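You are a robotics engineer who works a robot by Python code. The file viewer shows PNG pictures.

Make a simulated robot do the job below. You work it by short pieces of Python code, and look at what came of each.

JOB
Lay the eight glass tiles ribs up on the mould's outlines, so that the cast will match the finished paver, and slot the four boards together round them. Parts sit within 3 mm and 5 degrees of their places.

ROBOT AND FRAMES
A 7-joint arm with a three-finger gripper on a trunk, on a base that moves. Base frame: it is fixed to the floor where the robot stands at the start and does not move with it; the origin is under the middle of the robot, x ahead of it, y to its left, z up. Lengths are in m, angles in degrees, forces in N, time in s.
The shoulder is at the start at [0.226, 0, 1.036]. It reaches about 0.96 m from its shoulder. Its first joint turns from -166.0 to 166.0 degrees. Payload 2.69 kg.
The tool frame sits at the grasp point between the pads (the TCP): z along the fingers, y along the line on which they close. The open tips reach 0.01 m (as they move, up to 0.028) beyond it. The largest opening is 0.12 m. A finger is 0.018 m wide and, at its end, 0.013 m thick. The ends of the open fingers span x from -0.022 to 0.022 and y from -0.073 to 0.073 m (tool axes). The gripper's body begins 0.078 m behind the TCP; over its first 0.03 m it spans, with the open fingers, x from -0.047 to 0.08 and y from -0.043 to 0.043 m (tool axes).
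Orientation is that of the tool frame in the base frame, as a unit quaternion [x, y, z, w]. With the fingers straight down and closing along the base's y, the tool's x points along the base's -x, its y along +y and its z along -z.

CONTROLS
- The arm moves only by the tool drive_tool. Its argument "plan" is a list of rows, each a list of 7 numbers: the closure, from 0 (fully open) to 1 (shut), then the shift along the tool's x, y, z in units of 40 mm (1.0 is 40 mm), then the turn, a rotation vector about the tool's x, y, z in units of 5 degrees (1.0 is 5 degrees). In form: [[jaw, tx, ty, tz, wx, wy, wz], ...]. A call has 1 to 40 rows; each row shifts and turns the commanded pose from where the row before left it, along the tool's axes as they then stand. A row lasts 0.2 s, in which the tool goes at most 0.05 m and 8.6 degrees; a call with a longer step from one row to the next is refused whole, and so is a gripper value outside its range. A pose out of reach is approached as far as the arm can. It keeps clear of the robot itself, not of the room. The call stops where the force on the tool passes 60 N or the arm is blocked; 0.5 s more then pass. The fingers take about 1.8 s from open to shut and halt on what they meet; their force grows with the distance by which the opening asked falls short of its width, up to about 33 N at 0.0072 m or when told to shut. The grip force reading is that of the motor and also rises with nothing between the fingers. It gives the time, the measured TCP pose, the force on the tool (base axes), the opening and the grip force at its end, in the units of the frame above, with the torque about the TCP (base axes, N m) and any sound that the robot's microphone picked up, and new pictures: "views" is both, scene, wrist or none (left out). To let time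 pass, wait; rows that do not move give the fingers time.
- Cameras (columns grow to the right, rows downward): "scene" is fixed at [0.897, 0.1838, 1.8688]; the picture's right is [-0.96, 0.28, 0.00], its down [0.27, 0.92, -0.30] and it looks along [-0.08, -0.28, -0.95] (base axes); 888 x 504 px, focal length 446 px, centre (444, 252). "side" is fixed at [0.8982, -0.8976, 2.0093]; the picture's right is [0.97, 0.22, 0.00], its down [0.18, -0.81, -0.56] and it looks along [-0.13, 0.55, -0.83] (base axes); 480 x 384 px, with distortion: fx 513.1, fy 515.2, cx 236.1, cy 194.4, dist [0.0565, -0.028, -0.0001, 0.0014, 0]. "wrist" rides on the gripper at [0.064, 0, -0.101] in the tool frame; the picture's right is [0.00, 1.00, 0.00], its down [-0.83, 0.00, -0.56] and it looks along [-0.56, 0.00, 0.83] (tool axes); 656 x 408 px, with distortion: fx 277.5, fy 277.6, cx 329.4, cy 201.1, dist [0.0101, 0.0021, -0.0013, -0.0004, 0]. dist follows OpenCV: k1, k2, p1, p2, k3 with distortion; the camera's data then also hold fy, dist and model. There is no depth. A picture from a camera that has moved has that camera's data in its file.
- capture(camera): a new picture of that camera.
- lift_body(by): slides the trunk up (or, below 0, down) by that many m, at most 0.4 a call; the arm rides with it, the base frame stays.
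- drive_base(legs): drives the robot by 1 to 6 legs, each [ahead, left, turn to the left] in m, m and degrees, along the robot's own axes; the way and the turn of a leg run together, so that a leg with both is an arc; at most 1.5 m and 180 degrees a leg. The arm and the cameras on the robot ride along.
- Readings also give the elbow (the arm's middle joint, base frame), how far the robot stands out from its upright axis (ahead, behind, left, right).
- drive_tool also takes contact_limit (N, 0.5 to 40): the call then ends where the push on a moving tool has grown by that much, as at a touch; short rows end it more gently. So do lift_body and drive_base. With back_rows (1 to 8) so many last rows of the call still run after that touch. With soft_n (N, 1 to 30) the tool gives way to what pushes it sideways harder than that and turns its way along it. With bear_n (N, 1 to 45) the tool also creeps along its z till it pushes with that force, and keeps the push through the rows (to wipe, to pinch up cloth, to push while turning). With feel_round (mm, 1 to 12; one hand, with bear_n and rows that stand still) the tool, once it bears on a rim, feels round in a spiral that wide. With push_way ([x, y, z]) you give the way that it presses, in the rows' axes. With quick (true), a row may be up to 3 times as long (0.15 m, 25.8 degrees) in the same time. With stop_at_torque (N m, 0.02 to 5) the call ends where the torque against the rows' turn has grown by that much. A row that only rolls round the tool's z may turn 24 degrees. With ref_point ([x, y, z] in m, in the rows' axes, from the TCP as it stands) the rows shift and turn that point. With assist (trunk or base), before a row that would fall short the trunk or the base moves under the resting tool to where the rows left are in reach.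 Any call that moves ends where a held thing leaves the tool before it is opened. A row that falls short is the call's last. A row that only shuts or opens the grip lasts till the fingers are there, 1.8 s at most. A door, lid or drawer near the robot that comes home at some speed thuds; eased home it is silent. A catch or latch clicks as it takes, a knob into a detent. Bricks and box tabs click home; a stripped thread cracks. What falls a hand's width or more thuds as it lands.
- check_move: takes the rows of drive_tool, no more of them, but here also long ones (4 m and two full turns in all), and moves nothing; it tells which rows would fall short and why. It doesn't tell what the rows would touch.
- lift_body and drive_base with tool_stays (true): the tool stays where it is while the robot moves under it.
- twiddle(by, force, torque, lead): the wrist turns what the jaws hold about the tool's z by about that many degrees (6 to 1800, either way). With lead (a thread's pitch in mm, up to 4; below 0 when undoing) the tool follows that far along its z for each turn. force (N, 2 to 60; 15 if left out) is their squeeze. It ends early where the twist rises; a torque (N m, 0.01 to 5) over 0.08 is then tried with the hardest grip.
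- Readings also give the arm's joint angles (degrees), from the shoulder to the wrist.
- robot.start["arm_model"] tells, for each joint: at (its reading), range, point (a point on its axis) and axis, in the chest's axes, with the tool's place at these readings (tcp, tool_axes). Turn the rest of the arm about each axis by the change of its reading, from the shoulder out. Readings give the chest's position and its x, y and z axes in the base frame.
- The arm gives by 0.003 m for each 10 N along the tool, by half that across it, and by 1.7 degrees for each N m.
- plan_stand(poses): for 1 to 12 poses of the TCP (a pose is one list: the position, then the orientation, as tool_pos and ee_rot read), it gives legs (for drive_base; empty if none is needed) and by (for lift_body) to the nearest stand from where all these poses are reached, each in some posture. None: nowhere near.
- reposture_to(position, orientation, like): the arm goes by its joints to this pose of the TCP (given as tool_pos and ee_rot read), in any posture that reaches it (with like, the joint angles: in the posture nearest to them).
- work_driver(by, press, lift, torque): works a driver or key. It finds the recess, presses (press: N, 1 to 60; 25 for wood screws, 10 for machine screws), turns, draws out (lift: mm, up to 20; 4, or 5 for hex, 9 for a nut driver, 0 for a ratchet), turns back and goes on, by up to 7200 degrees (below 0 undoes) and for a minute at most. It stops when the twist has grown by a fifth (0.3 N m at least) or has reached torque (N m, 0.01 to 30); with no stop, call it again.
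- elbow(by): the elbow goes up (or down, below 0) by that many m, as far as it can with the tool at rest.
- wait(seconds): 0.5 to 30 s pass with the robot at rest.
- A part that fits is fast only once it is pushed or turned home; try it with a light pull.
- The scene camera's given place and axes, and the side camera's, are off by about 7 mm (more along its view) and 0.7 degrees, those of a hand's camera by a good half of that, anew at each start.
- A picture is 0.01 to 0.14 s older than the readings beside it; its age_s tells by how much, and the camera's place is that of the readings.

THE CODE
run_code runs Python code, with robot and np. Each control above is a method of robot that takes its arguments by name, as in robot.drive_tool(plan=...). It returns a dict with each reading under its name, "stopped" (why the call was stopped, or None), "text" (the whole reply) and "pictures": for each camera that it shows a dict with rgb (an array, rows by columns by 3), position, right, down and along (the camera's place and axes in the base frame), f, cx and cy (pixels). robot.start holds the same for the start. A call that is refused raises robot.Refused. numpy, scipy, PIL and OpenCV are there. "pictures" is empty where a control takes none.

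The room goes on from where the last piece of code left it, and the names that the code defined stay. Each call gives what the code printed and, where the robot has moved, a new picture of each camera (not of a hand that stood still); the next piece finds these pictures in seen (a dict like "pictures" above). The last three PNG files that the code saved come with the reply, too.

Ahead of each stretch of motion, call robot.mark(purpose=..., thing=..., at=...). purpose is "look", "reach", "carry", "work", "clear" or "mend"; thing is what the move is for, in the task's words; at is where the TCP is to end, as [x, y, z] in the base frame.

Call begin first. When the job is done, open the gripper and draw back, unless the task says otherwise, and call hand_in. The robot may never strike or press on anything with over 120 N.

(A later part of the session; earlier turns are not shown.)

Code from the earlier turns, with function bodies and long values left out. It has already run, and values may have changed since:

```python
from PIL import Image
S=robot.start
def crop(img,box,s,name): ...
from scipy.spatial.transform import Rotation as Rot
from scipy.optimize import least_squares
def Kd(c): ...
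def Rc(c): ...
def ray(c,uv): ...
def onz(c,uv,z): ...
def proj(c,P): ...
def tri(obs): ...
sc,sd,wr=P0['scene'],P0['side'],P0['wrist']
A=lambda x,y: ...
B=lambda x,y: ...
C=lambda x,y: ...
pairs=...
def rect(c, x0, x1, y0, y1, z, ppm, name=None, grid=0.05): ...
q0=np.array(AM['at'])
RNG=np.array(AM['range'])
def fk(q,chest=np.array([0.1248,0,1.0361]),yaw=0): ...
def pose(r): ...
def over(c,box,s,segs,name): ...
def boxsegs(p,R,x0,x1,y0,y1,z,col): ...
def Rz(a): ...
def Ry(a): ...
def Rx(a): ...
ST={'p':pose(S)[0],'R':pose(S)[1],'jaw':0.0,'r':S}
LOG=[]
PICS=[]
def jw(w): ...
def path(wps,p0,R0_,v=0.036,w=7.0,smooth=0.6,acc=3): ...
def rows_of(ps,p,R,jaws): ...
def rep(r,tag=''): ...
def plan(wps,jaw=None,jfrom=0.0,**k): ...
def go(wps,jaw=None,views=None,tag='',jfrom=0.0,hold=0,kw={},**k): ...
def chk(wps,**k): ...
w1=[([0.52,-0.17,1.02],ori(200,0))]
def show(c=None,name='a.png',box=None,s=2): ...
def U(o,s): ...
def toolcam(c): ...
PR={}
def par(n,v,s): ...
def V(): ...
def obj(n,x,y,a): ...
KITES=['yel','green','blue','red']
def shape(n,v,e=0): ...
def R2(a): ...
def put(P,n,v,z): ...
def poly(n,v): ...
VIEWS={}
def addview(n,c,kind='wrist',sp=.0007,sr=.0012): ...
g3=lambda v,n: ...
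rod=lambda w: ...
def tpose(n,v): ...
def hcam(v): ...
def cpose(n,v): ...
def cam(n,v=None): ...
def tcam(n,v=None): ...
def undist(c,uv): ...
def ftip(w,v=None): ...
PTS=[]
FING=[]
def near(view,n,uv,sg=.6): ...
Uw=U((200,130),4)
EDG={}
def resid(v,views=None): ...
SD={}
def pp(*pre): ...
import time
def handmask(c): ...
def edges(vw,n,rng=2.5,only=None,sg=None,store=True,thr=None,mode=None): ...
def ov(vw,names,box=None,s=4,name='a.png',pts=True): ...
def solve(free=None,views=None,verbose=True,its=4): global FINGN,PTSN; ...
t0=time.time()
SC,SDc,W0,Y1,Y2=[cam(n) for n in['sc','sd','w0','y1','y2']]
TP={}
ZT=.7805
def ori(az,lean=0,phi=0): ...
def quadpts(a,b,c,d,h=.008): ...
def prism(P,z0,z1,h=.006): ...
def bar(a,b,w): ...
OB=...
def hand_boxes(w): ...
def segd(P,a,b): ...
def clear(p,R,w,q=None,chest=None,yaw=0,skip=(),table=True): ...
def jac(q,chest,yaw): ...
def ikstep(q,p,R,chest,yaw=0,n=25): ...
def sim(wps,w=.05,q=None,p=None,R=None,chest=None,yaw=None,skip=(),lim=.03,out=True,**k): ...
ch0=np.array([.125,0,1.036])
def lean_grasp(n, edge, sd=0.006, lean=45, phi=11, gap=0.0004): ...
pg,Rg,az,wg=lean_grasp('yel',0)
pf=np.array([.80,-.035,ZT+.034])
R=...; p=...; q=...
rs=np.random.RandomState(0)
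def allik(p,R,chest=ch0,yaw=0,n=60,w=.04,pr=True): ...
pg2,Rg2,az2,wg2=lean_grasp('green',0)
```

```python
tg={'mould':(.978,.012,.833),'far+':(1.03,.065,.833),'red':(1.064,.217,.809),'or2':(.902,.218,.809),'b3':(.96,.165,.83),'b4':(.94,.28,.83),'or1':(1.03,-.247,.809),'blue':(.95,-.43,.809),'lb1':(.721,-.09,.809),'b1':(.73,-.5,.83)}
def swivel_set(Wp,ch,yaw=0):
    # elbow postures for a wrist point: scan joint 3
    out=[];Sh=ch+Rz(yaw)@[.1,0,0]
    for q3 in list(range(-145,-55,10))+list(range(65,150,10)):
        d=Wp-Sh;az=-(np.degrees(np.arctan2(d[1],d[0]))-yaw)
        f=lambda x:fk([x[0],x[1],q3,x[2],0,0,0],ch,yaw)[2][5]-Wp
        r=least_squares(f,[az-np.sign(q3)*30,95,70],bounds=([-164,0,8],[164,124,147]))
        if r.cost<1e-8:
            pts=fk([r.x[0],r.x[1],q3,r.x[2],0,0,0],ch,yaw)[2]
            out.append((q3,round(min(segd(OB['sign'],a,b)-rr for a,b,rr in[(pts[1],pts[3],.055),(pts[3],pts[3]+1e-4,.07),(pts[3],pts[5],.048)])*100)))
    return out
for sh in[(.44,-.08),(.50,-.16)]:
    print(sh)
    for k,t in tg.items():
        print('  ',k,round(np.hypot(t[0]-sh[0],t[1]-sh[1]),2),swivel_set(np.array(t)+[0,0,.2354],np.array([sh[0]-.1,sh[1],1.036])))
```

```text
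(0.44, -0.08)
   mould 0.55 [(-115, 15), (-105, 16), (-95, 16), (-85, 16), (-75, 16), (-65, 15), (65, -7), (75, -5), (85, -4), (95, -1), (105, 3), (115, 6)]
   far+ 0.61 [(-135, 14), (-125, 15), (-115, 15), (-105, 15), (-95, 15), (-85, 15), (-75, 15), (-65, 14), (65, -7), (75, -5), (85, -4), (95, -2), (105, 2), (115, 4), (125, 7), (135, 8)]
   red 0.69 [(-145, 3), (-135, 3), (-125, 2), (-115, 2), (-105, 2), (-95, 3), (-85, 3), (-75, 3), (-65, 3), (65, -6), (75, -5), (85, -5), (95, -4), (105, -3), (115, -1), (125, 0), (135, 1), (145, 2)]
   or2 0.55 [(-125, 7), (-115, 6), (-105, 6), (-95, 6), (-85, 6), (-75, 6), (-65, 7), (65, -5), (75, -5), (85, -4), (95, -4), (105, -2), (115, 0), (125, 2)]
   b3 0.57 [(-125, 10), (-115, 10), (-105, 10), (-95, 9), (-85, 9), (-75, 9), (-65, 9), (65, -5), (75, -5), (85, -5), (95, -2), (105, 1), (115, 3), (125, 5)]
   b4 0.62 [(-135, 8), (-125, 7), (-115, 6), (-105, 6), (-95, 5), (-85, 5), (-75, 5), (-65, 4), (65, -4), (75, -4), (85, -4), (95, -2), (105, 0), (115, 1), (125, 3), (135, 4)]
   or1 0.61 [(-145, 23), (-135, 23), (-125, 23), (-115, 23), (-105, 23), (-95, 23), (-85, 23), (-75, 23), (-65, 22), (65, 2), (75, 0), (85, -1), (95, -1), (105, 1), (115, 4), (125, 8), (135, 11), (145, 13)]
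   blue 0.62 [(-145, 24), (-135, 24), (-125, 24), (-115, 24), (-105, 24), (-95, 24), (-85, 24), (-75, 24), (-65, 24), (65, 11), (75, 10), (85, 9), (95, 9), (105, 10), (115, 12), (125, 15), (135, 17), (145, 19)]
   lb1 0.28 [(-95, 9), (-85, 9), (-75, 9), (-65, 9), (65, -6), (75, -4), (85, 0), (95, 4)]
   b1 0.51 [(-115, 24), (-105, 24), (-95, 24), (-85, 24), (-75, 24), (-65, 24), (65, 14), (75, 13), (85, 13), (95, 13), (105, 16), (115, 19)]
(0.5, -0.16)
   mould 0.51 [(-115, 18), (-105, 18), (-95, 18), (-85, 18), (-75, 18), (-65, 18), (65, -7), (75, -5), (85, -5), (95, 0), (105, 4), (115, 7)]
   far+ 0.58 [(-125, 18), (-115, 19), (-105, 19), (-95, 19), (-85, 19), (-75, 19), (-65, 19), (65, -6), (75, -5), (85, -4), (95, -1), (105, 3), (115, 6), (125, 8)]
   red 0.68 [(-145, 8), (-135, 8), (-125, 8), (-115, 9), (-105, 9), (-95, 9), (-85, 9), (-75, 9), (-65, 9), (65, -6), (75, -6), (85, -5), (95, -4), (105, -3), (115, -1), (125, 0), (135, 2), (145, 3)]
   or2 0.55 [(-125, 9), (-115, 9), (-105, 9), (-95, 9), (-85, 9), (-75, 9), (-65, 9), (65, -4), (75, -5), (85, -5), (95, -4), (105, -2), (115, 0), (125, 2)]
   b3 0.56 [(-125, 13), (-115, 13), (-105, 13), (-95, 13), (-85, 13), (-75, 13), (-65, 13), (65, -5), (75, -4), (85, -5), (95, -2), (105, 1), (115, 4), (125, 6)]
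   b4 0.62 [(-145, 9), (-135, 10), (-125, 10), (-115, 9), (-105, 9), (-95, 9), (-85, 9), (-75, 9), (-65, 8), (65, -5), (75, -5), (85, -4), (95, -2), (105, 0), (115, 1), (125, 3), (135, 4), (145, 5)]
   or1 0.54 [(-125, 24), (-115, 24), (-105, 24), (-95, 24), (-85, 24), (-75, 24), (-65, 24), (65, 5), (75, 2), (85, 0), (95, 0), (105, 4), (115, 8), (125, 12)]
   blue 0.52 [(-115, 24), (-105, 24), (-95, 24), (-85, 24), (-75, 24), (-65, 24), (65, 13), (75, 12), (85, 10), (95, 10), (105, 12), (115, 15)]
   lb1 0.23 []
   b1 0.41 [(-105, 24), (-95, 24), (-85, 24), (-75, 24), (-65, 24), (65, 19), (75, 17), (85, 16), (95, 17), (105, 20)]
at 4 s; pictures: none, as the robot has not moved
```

```python
print(ST['p'],tpose('y2',V())[0]); ST['p']=tpose('y2',V())[0]
pg,Rg,az,wg=lean_grasp('yel',0,sd=.006,lean=38,phi=9.5)
wp=[(pg+[-.004,-.002,.03],ori(az,30,7)),(pg+[0,0,.009],Rg,.012)]
sim(wp)
robot.mark(purpose='reach',thing='yellow glass tile',at=pg.tolist())
r=go(wp,jaw=jw(.048),views='wrist',tag='y3')
addview('y3',PICS[-1]);print(edges('y3','yel',4));solve(['y3','yel','w']);edges('y3','yel',1.5);solve(['y3','yel','w']);pp('y3','yel','w')
print(tpose('y3',V())[0]-ST['p'])
ov('y3',['yel'],box=(240,110,440,280),s=6)
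```

```text
[ 0.603 -0.073  0.875] [ 0.6013 -0.0743  0.8737]
az -152.3 width 0.0365 single corner h 0.0023 outer 0.0001
n 9 err 0.0000 q [-39. 107. 103. 136. 114.  97.  57.] elb [0.518 0.19  1.136] {}
y3 t 6.1 stop None p [ 0.6417 -0.0522  0.8216] err mm [ 1.8  0.3 -0.3] deg [-0.1 -0.   0.1] F [0.6, 0.3, 1.0] w 0.0479 f 0.0 q [-38.9, 107.4, 103.5, 135.9, 114.1, 96.7, 57.6] elb [0.5173, 0.1886, 1.1369] {}
0
rms 0.58 med 0.26 1218
rms 0.58 med 0.26 1218
y3_tx=0.0000(0.0007)  y3_rx=0.0000(0.0012)  y3_ty=0.0000(0.0007)  y3_ry=0.0000(0.0012)  y3_tz=0.0000(0.0007)  y3_rz=0.0000(0.0012)
yel_x=0.6444(0.0001)  yel_y=-0.0402(0.0001)  yel_a=-107.4920(0.2742)
w_tx=0.0056(0.0001)  w_rx=0.0013(0.0003)  w_ty=-0.0016(0.0001)  w_ry=0.0032(0.0003)  w_tz=-0.0027(0.0001)  w_rz=-0.0002(0.0003)
[ 0.0014 -0.0003 -0.0002]
at 6 s; pictures: scene, wrist, side, a.png
```

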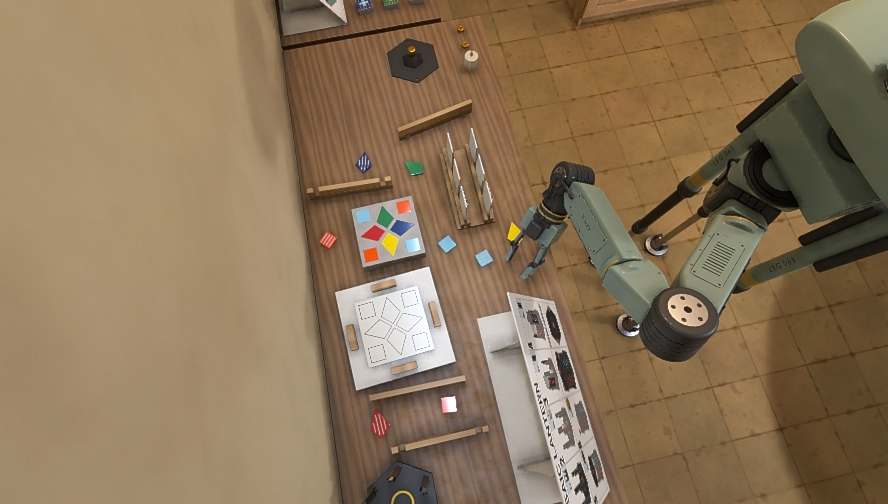

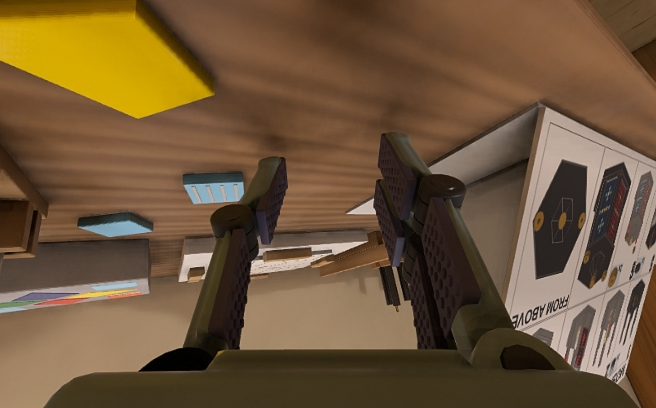

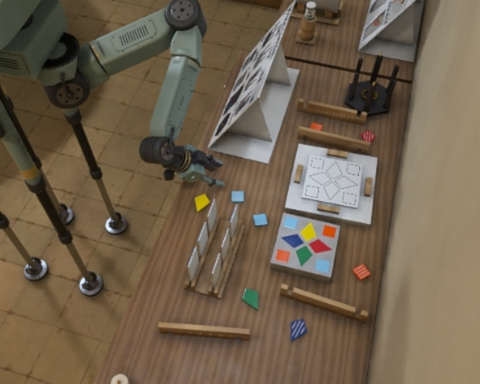

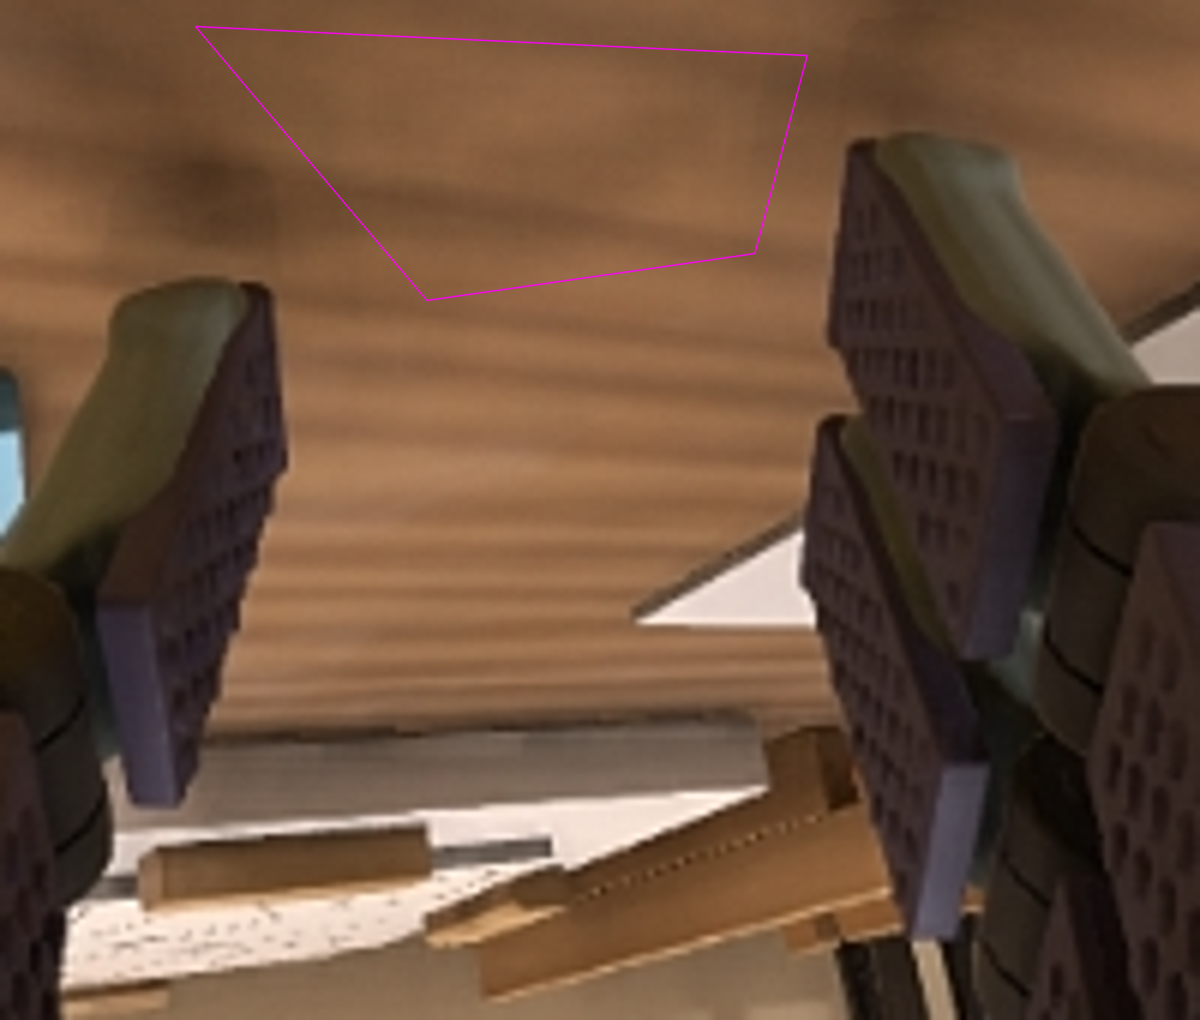

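```python
def fixed(n,kind):
    c=robot.capture(camera=kind)['pictures'][kind];addview(n,c,kind);return c
def dropobj(n):
    for k in [k for k in EDG if k[1]==n]: EDG.pop(k)
    PTS[:]=[a for a in PTS if a[1]!=n]
def rename(a,b):
    for k in [k for k in EDG if k[1]==a]: EDG[(k[0],b)]=EDG.pop(k)
    PTS[:]=[(x[0],b if x[1]==a else x[1])+tuple(x[2:]) for x in PTS]
    for s in'xya': PR[b+'_'+s]=list(PR[a+'_'+s])
rename('yel','yel.0')
addview('sc1',seen['scene'],'scene');addview('sd1',seen['side'],'side')
crop(seen['scene']['rgb'],(440,180,580,300),8,'a.png');crop(seen['side']['rgb'],(160,130,280,240),9,'b.png')
d=np.abs(seen['scene']['rgb'].astype(int)-sc['rgb']).max(2);Image.fromarray(np.clip(d*3,0,255).astype(np.uint8)).save('c.png')
```

```text
at 6 s; pictures: a.png, b.png, c.png
```

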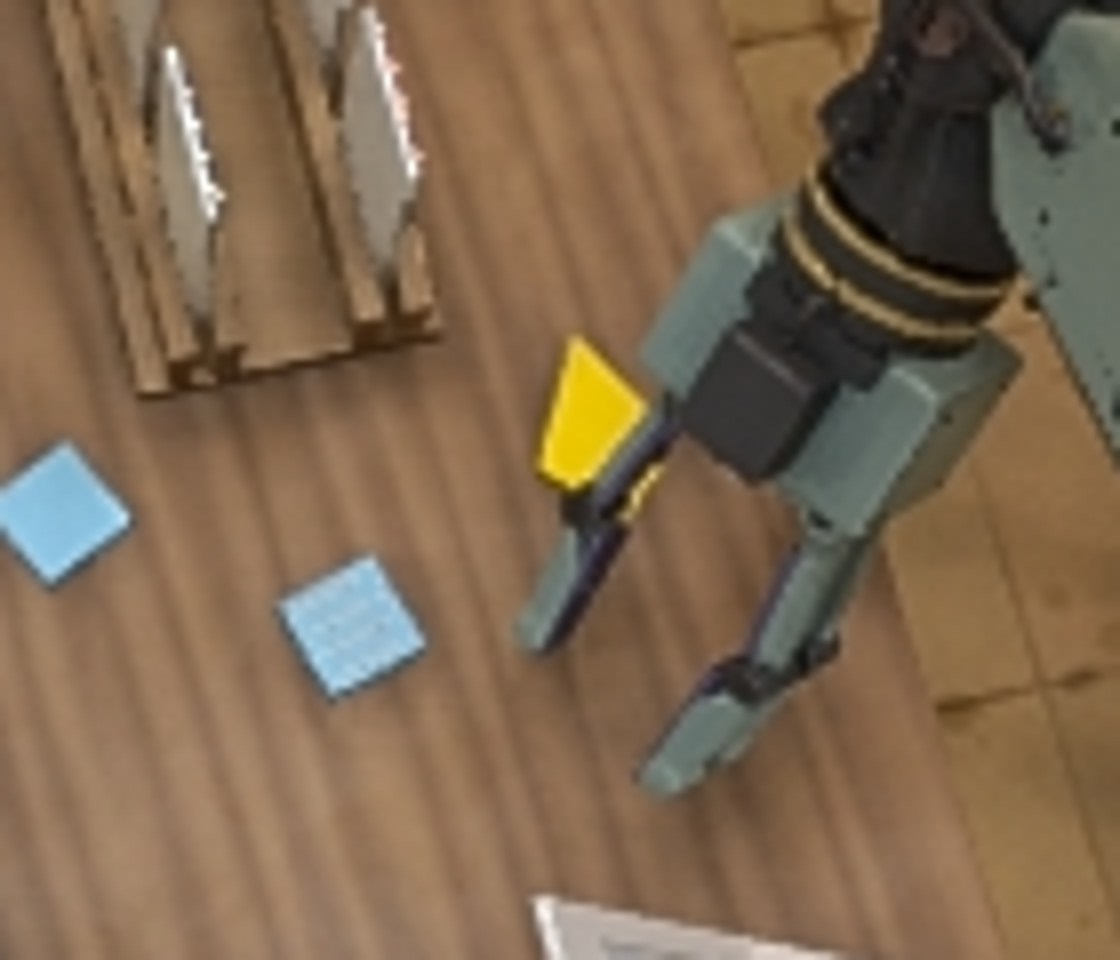

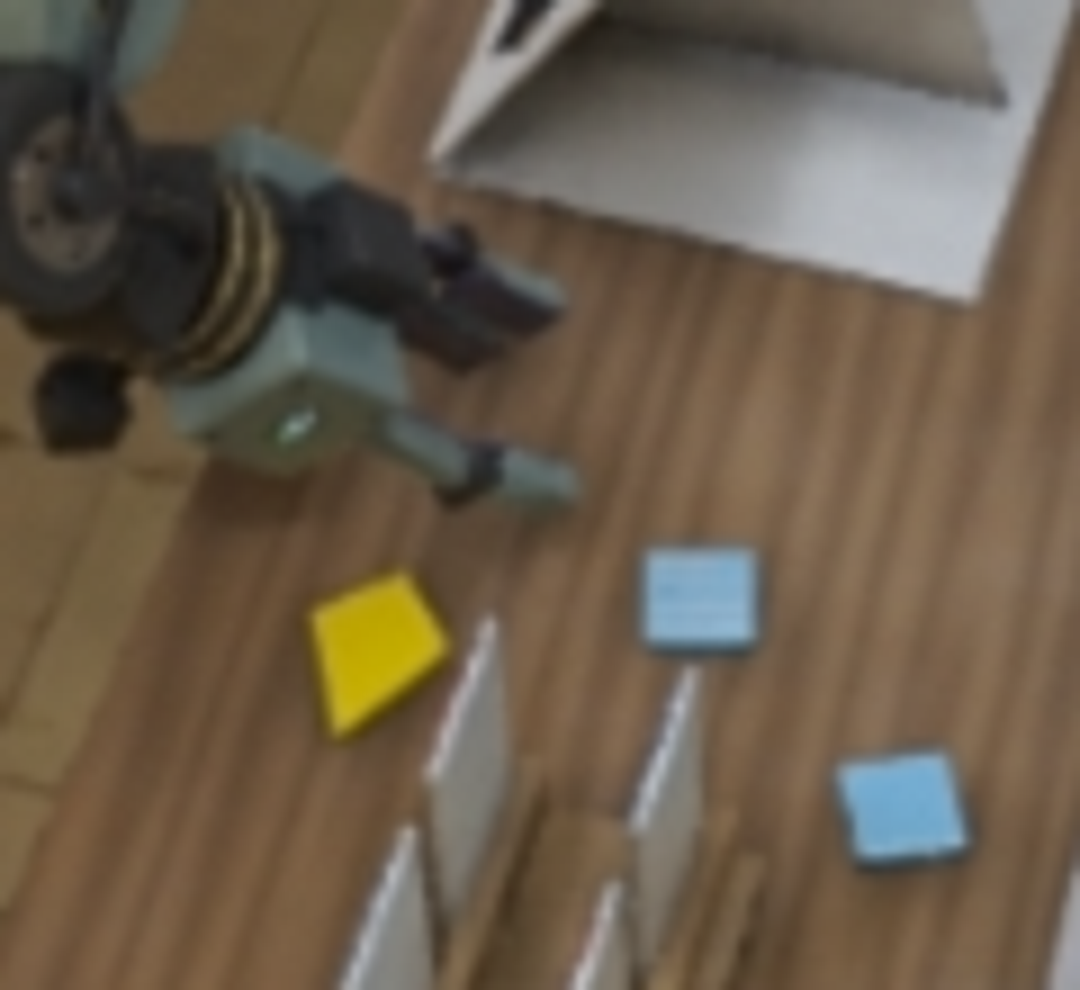

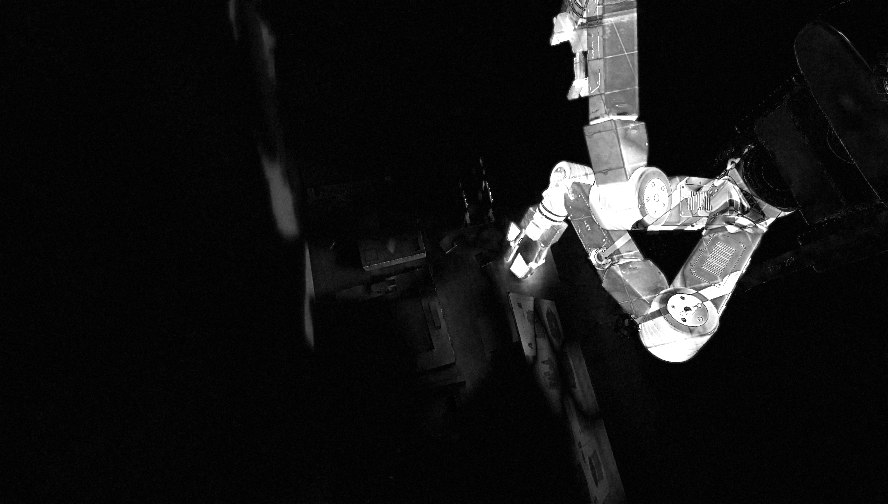

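```python
Us,Uq=U((440,180),8),U((160,130),9)
def initobj(n,vw,uvs,z=None):
    # uvs: kite: blunt, side, tip, side (any sense); square: corners in order
    P=onz(cam(vw),uvs,z or ZT+.006)[:,:2]
    if n.split('.')[0] in KITES: c=(P[1]+P[3])/2;d=P[2]-P[0]
    else: c=P.mean(0);d=P[1]-P[0]+P[2]-P[3]
    obj(n,c[0],c[1],np.degrees(np.arctan2(d[1],d[0])));near(vw,n,uvs)
initobj('yel','sd1',[Uq(406,572),Uq(311,612),Uq(335,734),Uq(447,645)])
near('sc1','yel',[Us(577,336),Us(538,468)]);near('y3','yel',[(138,118),(214,95)],2)
solve(['yel']);pp('yel')
for rng in[4,2]:
    print([edges('y3',n,rng) for n in['yel','lb1','lb2']],edges('sd1','yel',1.5));solve(['y3','yel'])
solve();pp('y3','yel','w','zt')
ov('y3',['yel','lb1','lb2','base'],box=(0,0,420,300),s=3)
for e in range(4):
    a=lean_grasp('yel',e,lean=38,phi=9.5);print(a[0],{k:round(float(x),3) for k,x in clear(a[0],a[1],.048).items() if x<.04});sim([(a[0],a[1])],lim=-1)
```

```text
rms 0.58 med 0.26 1234
yel_x=0.6250(0.0005)  yel_y=-0.1250(0.0005)  yel_a=-94.3804(1.0854)
[47, 25, 44] 15
rms 0.73 med 0.27 1353
[47, 25, 43] 15
rms 0.61 med 0.27 1352
rms 0.61 med 0.26 1352
y3_tx=0.0006(0.0005)  y3_rx=0.0005(0.0011)  y3_ty=-0.0005(0.0005)  y3_ry=0.0007(0.0010)  y3_tz=-0.0001(0.0006)  y3_rz=-0.0007(0.0011)
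yel_x=0.6255(0.0005)  yel_y=-0.1256(0.0005)  yel_a=-94.0140(0.2480)
w_tx=0.0056(0.0002)  w_rx=0.0013(0.0012)  w_ty=-0.0016(0.0003)  w_ry=0.0033(0.0015)  w_tz=-0.0027(0.0003)  w_rz=0.0001(0.0014)
zt=0.7809(0.0008)
az -139.0 width 0.0366 single corner h 0.0022 outer 0.0001
[ 0.6239 -0.1387  0.8129] {'rack': 0.013}
n 5 err 0.0000 q [-20. 102. 104. 124. 103. 107.  40.] elb [0.572 0.086 1.106] {}
az -65.4 width 0.0425 single corner h 0.0013 outer -0.0009
[ 0.6452 -0.1498  0.8123] {'rack': -0.008}
n 15 err 0.0000 q [-14.  98. 105.  86.  69. 113.  -3.] elb [0.583 0.05  1.077] {}
az 57.4 width 0.0381 single corner h 0.002 outer -0.0001
[ 0.6232 -0.1186  0.8128] {'sign': -0.011, 'rack': 0.025}
n 24 err 1.3248 q [-49.  45.  60. 114.  90. 109. 172.] elb [0.424 0.182 0.793] {}
az 131.0 width 0.0368 single corner h 0.0022 outer 0.0001
[ 0.6123 -0.124   0.8129] {}
n 13 err 0.0371 q [-60. 116. 108. 147. 136.  39. 118.] elb [0.423 0.267 1.182] {}
at 6 s; pictures: a.png
```

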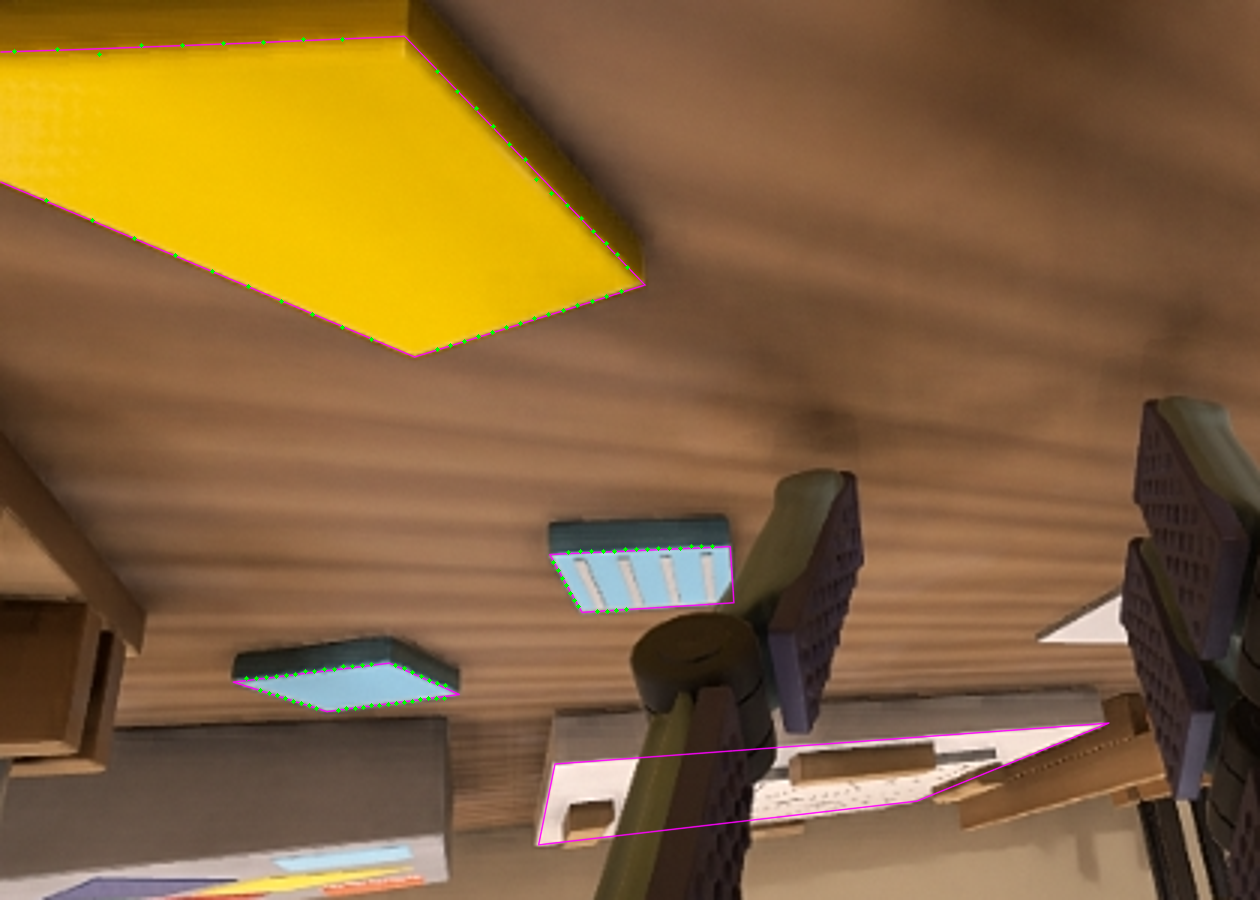

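```python
c=cam('y3');P=poly('lb1',V())
for t in[.005,.006,.007,.008]: print(t,((proj(c,P-[0,0,t])+.5)*3).round(0).tolist())
ST['p']=tpose('y3',V())[0]
pg,Rg,az,wg=lean_grasp('yel',0,sd=.006,lean=38,phi=9.5)
wp=[((ST['p']+pg)/2+[0,0,.018],ori(215,38,9.5)),(pg+[0,0,.018],Rg),(pg+[0,0,.009],Rg,.008)]
sim(wp,v=.025)
robot.mark(purpose='mend',thing='yellow glass tile',at=pg.tolist())
r=go(wp,views='wrist',tag='y4',v=.025)
addview('y4',PICS[-1])
for rng in[4,2]:
    print([edges('y4',n,rng) for n in['yel','lb1','lb2']]);solve(['y4','yel'])
pp('y4','yel');print(tpose('y4',V())[0]-ST['p'])
ov('y4',['yel','lb1','lb2'],box=(200,90,440,280),s=5)
```

```text
0.005 [[549.0, 530.0], [581.0, 592.0], [732.0, 583.0], [728.0, 524.0]]
0.006 [[549.0, 526.0], [581.0, 588.0], [732.0, 579.0], [728.0, 520.0]]
0.007 [[549.0, 521.0], [581.0, 584.0], [731.0, 575.0], [728.0, 515.0]]
0.008 [[549.0, 517.0], [581.0, 580.0], [731.0, 572.0], [727.0, 511.0]]
az -139.0 width 0.0366 single corner h 0.0022 outer 0.0001
n 7 err 0.0000 q [-20. 104. 103. 124. 102. 107.  41.] elb [0.57  0.086 1.113] {'rack': (0.017, 6)}
y4 t 7.8 stop None p [ 0.6223 -0.138   0.8228] err mm [-1.6  0.7  0.9] deg [ 0.   0.1 -0.2] F [-0.4, -0.7, -0.3] w 0.0479 f 0.0 q [-19.3, 106.2, 104.4, 124.0, 100.2, 104.8, 40.0] elb [0.5656, 0.0823, 1.1276] {}
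[53, 20, 13]
rms 0.71 med 0.26 1438
[53, 19, 16]
rms 0.61 med 0.27 1440
y4_tx=0.0004(0.0002)  y4_rx=0.0003(0.0010)  y4_ty=0.0002(0.0002)  y4_ry=0.0018(0.0008)  y4_tz=-0.0004(0.0002)  y4_rz=0.0002(0.0011)
yel_x=0.6255(0.0000)  yel_y=-0.1256(0.0000)  yel_a=-94.2049(0.1560)
[-0.0016  0.0009  0.0006]
at 8 s; pictures: scene, wrist, side, a.png
```

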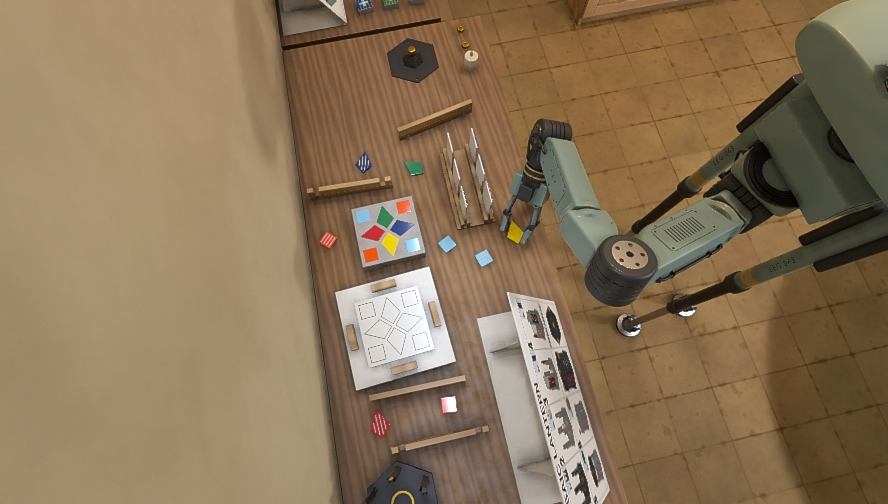

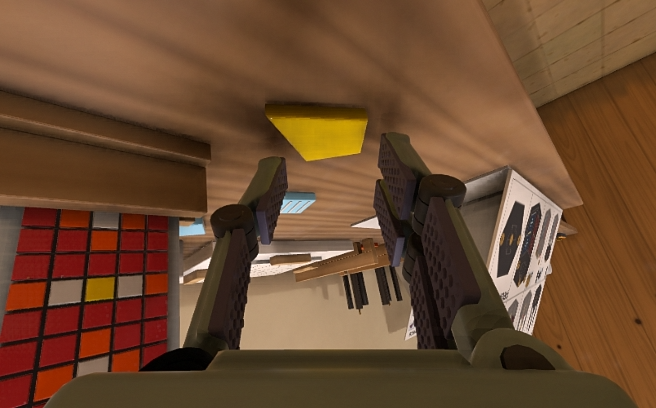

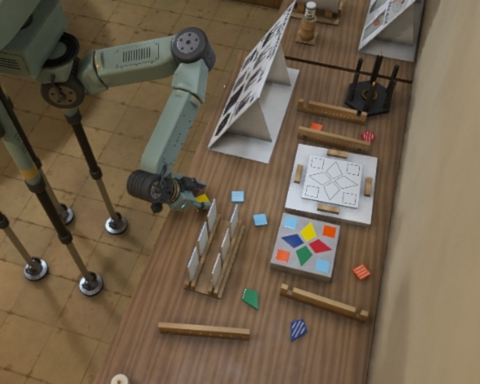

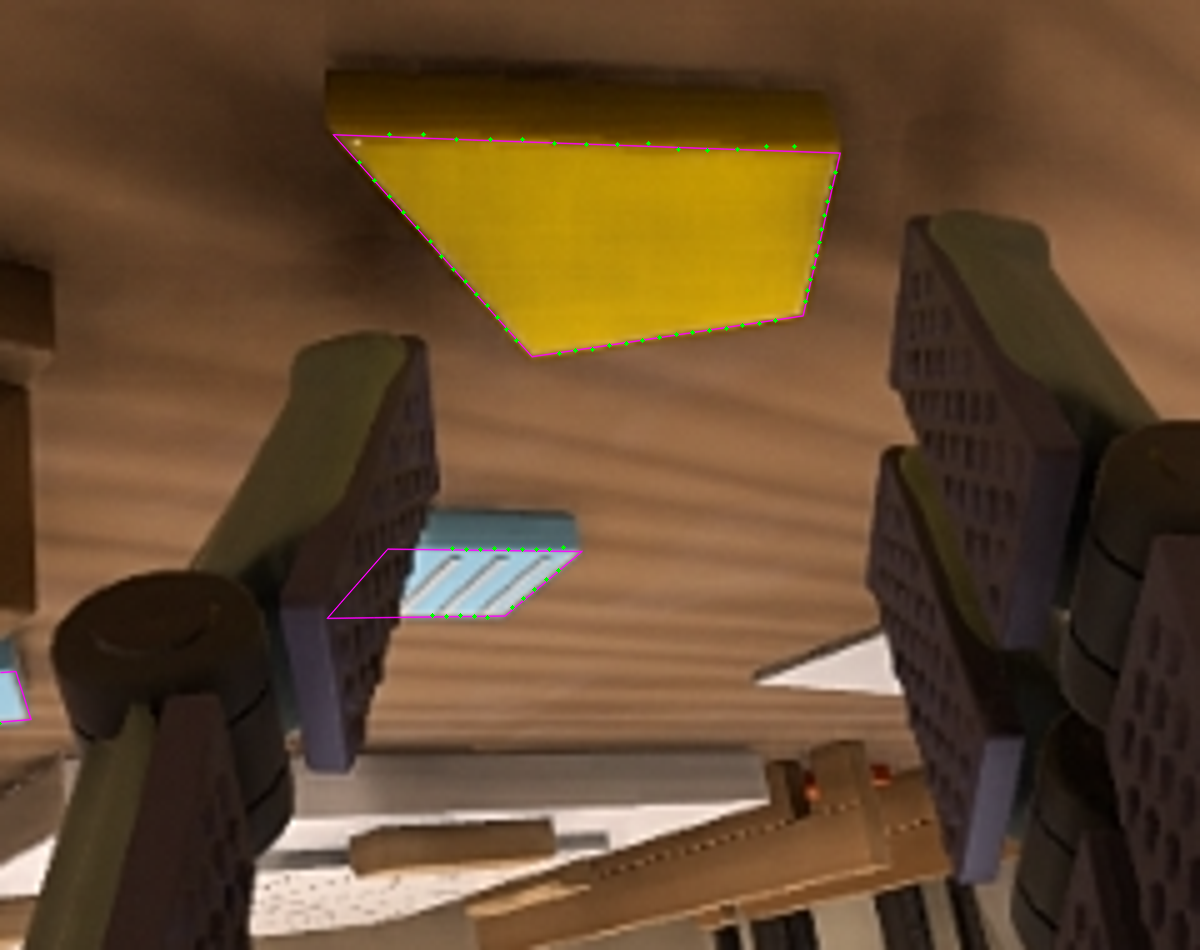

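```python
ST['p']=tpose('y4',V())[0]
pg,Rg,az,wg=lean_grasp('yel',0,sd=.006,lean=38,phi=9.5)
def rows_to(ps,jaws,views=None,tag='',**kw):
    rows=rows_of(ps,ST['p'],ST['R'],jaws)
    if views: kw['views']=views
    r=robot.drive_tool(plan=rows,**kw);ST['p'],ST['R']=ps[-1];ST['jaw']=jaws[-1];rep(r,tag)
    if r['stopped']: ST['p'],ST['R']=pose(r);print(r['text'])
    return r
zs=[.006,.0035,.002,.0012,.0006,0,-.0005,-.001,-.0015,-.002]
robot.mark(purpose='reach',thing='yellow glass tile',at=pg.tolist())
r=rows_to([(pg+[0,0,z],Rg) for z in zs],[jw(.043)]*len(zs),'wrist','y5',contact_limit=2.5)
addview('y5',PICS[-1])
for rng in[4,2]:
    print([edges('y5',n,rng) for n in['yel','lb1','lb2']]);solve(['y5'])
print(tpose('y5',V())[0]-pg,r['ft_torque'])
ov('y5',['yel','lb1','lb2'],box=(220,100,440,280),s=6)
```

```text
az -139.2 width 0.0366 single corner h 0.0022 outer 0.0001
y5 t 10.1 stop stopped in row 9: the force on the tool changed by as much as was asked; the commanded pose now lies on the row's line, as far along as the tool got p [ 0.6239 -0.1386  0.8129] err mm [0.  0.1 2. ] deg [-0.1  0.1  0.1] F [0.5, 0.4, 0.9] w 0.0431 f 0.1 q [-17.9, 108.5, 107.5, 123.5, 99.4, 101.2, 39.2] elb [0.563, 0.076, 1.1382] {}
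clock: 10.1
tool_pos: [0.6239, -0.1386, 0.8129]
ee_rot: [-0.304, 0.893, 0.186, 0.276]
contact_force: [0.5, 0.4, 0.9]
ft_torque: [-0.01, -0.01, 0.04]
gripper_width: 0.0431
finger_force: 0.1
joint angles: [-17.9, 108.5, 107.5, 123.5, 99.4, 101.2, 39.2]
elbow: [0.563, 0.076, 1.1382]
joints allow a turn about the tool's z of: [130.0, -210.0]
trunk travel left (down, up): [-0.613, 0.0]
robot x, y, heading: [-0.0006, -0.0023, -0.1]
stands out: [0.662, 0.306, 0.306, 0.315]
chest position: [0.1269, 0.0009, 1.0361]
chest axes: [[1.0, 0.0, 0.0], [0.0, 1.0, 0.0], [0.0, 0.0, 1.0]]
stopped in row 9: the force on the tool changed by as much as was asked; the commanded pose now lies on the row's line, as far along as the tool got
[39, 20, 18]
rms 0.79 med 0.27 1517
[43, 21, 18]
rms 0.66 med 0.27 1522
[-0.0001 -0.0003 -0.0001] [-0.01, -0.01, 0.04]
at 10 s; pictures: scene, wrist, side, a.png
```

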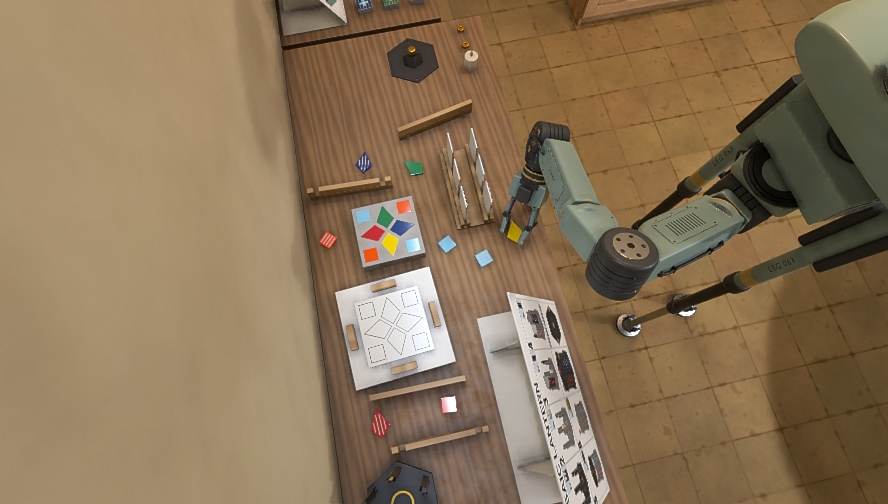

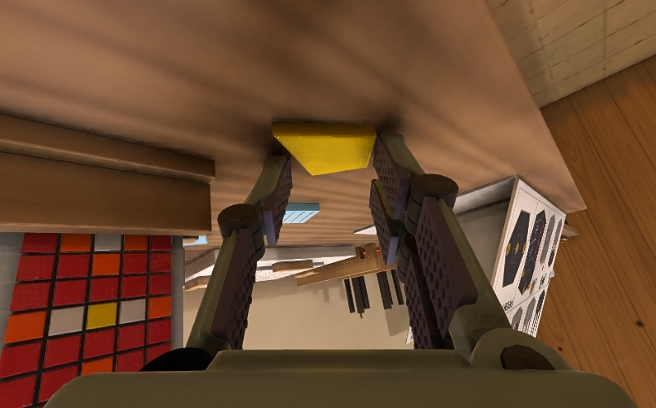

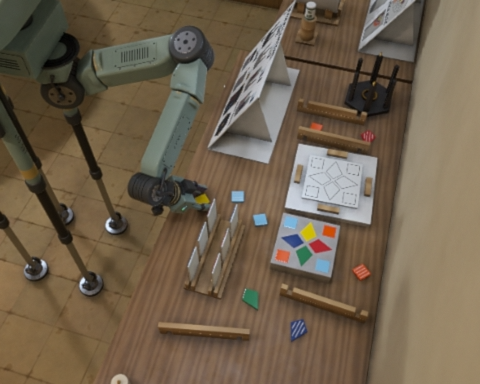

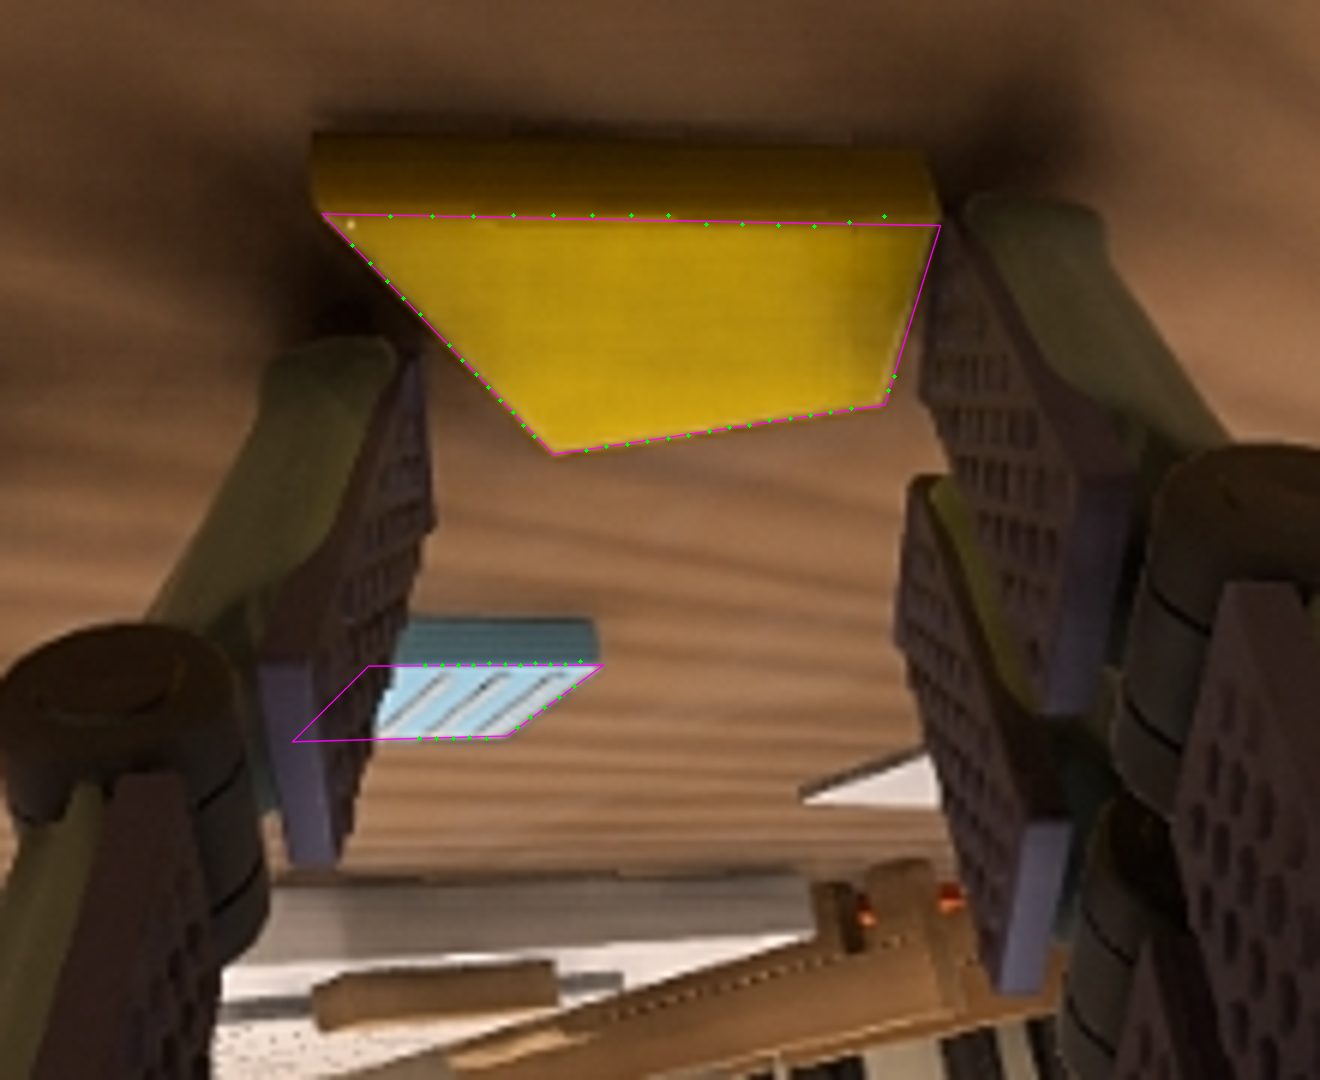

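```python
ST['p']=tpose('y5',V())[0]
def grip(w,tag='',views='wrist',n=2):
    return rows_to([(ST['p'],ST['R'])]*n,[jw(w)]*n,views,tag)
r=grip(.033,'y6');show(box=(220,100,440,280),s=6)
```

```text
y6 t 11.1 stop None p [ 0.6238 -0.1386  0.8129] err mm [0.1 0.4 0.1] deg [ 0.1  0.1 -0.1] F [-1.0, -0.1, 0.3] w 0.0377 f 15.5 q [-17.9, 108.5, 107.5, 123.5, 99.4, 101.3, 39.2] elb [0.563, 0.076, 1.1382] {}
at 11 s; pictures: scene, wrist, side, a.png
```

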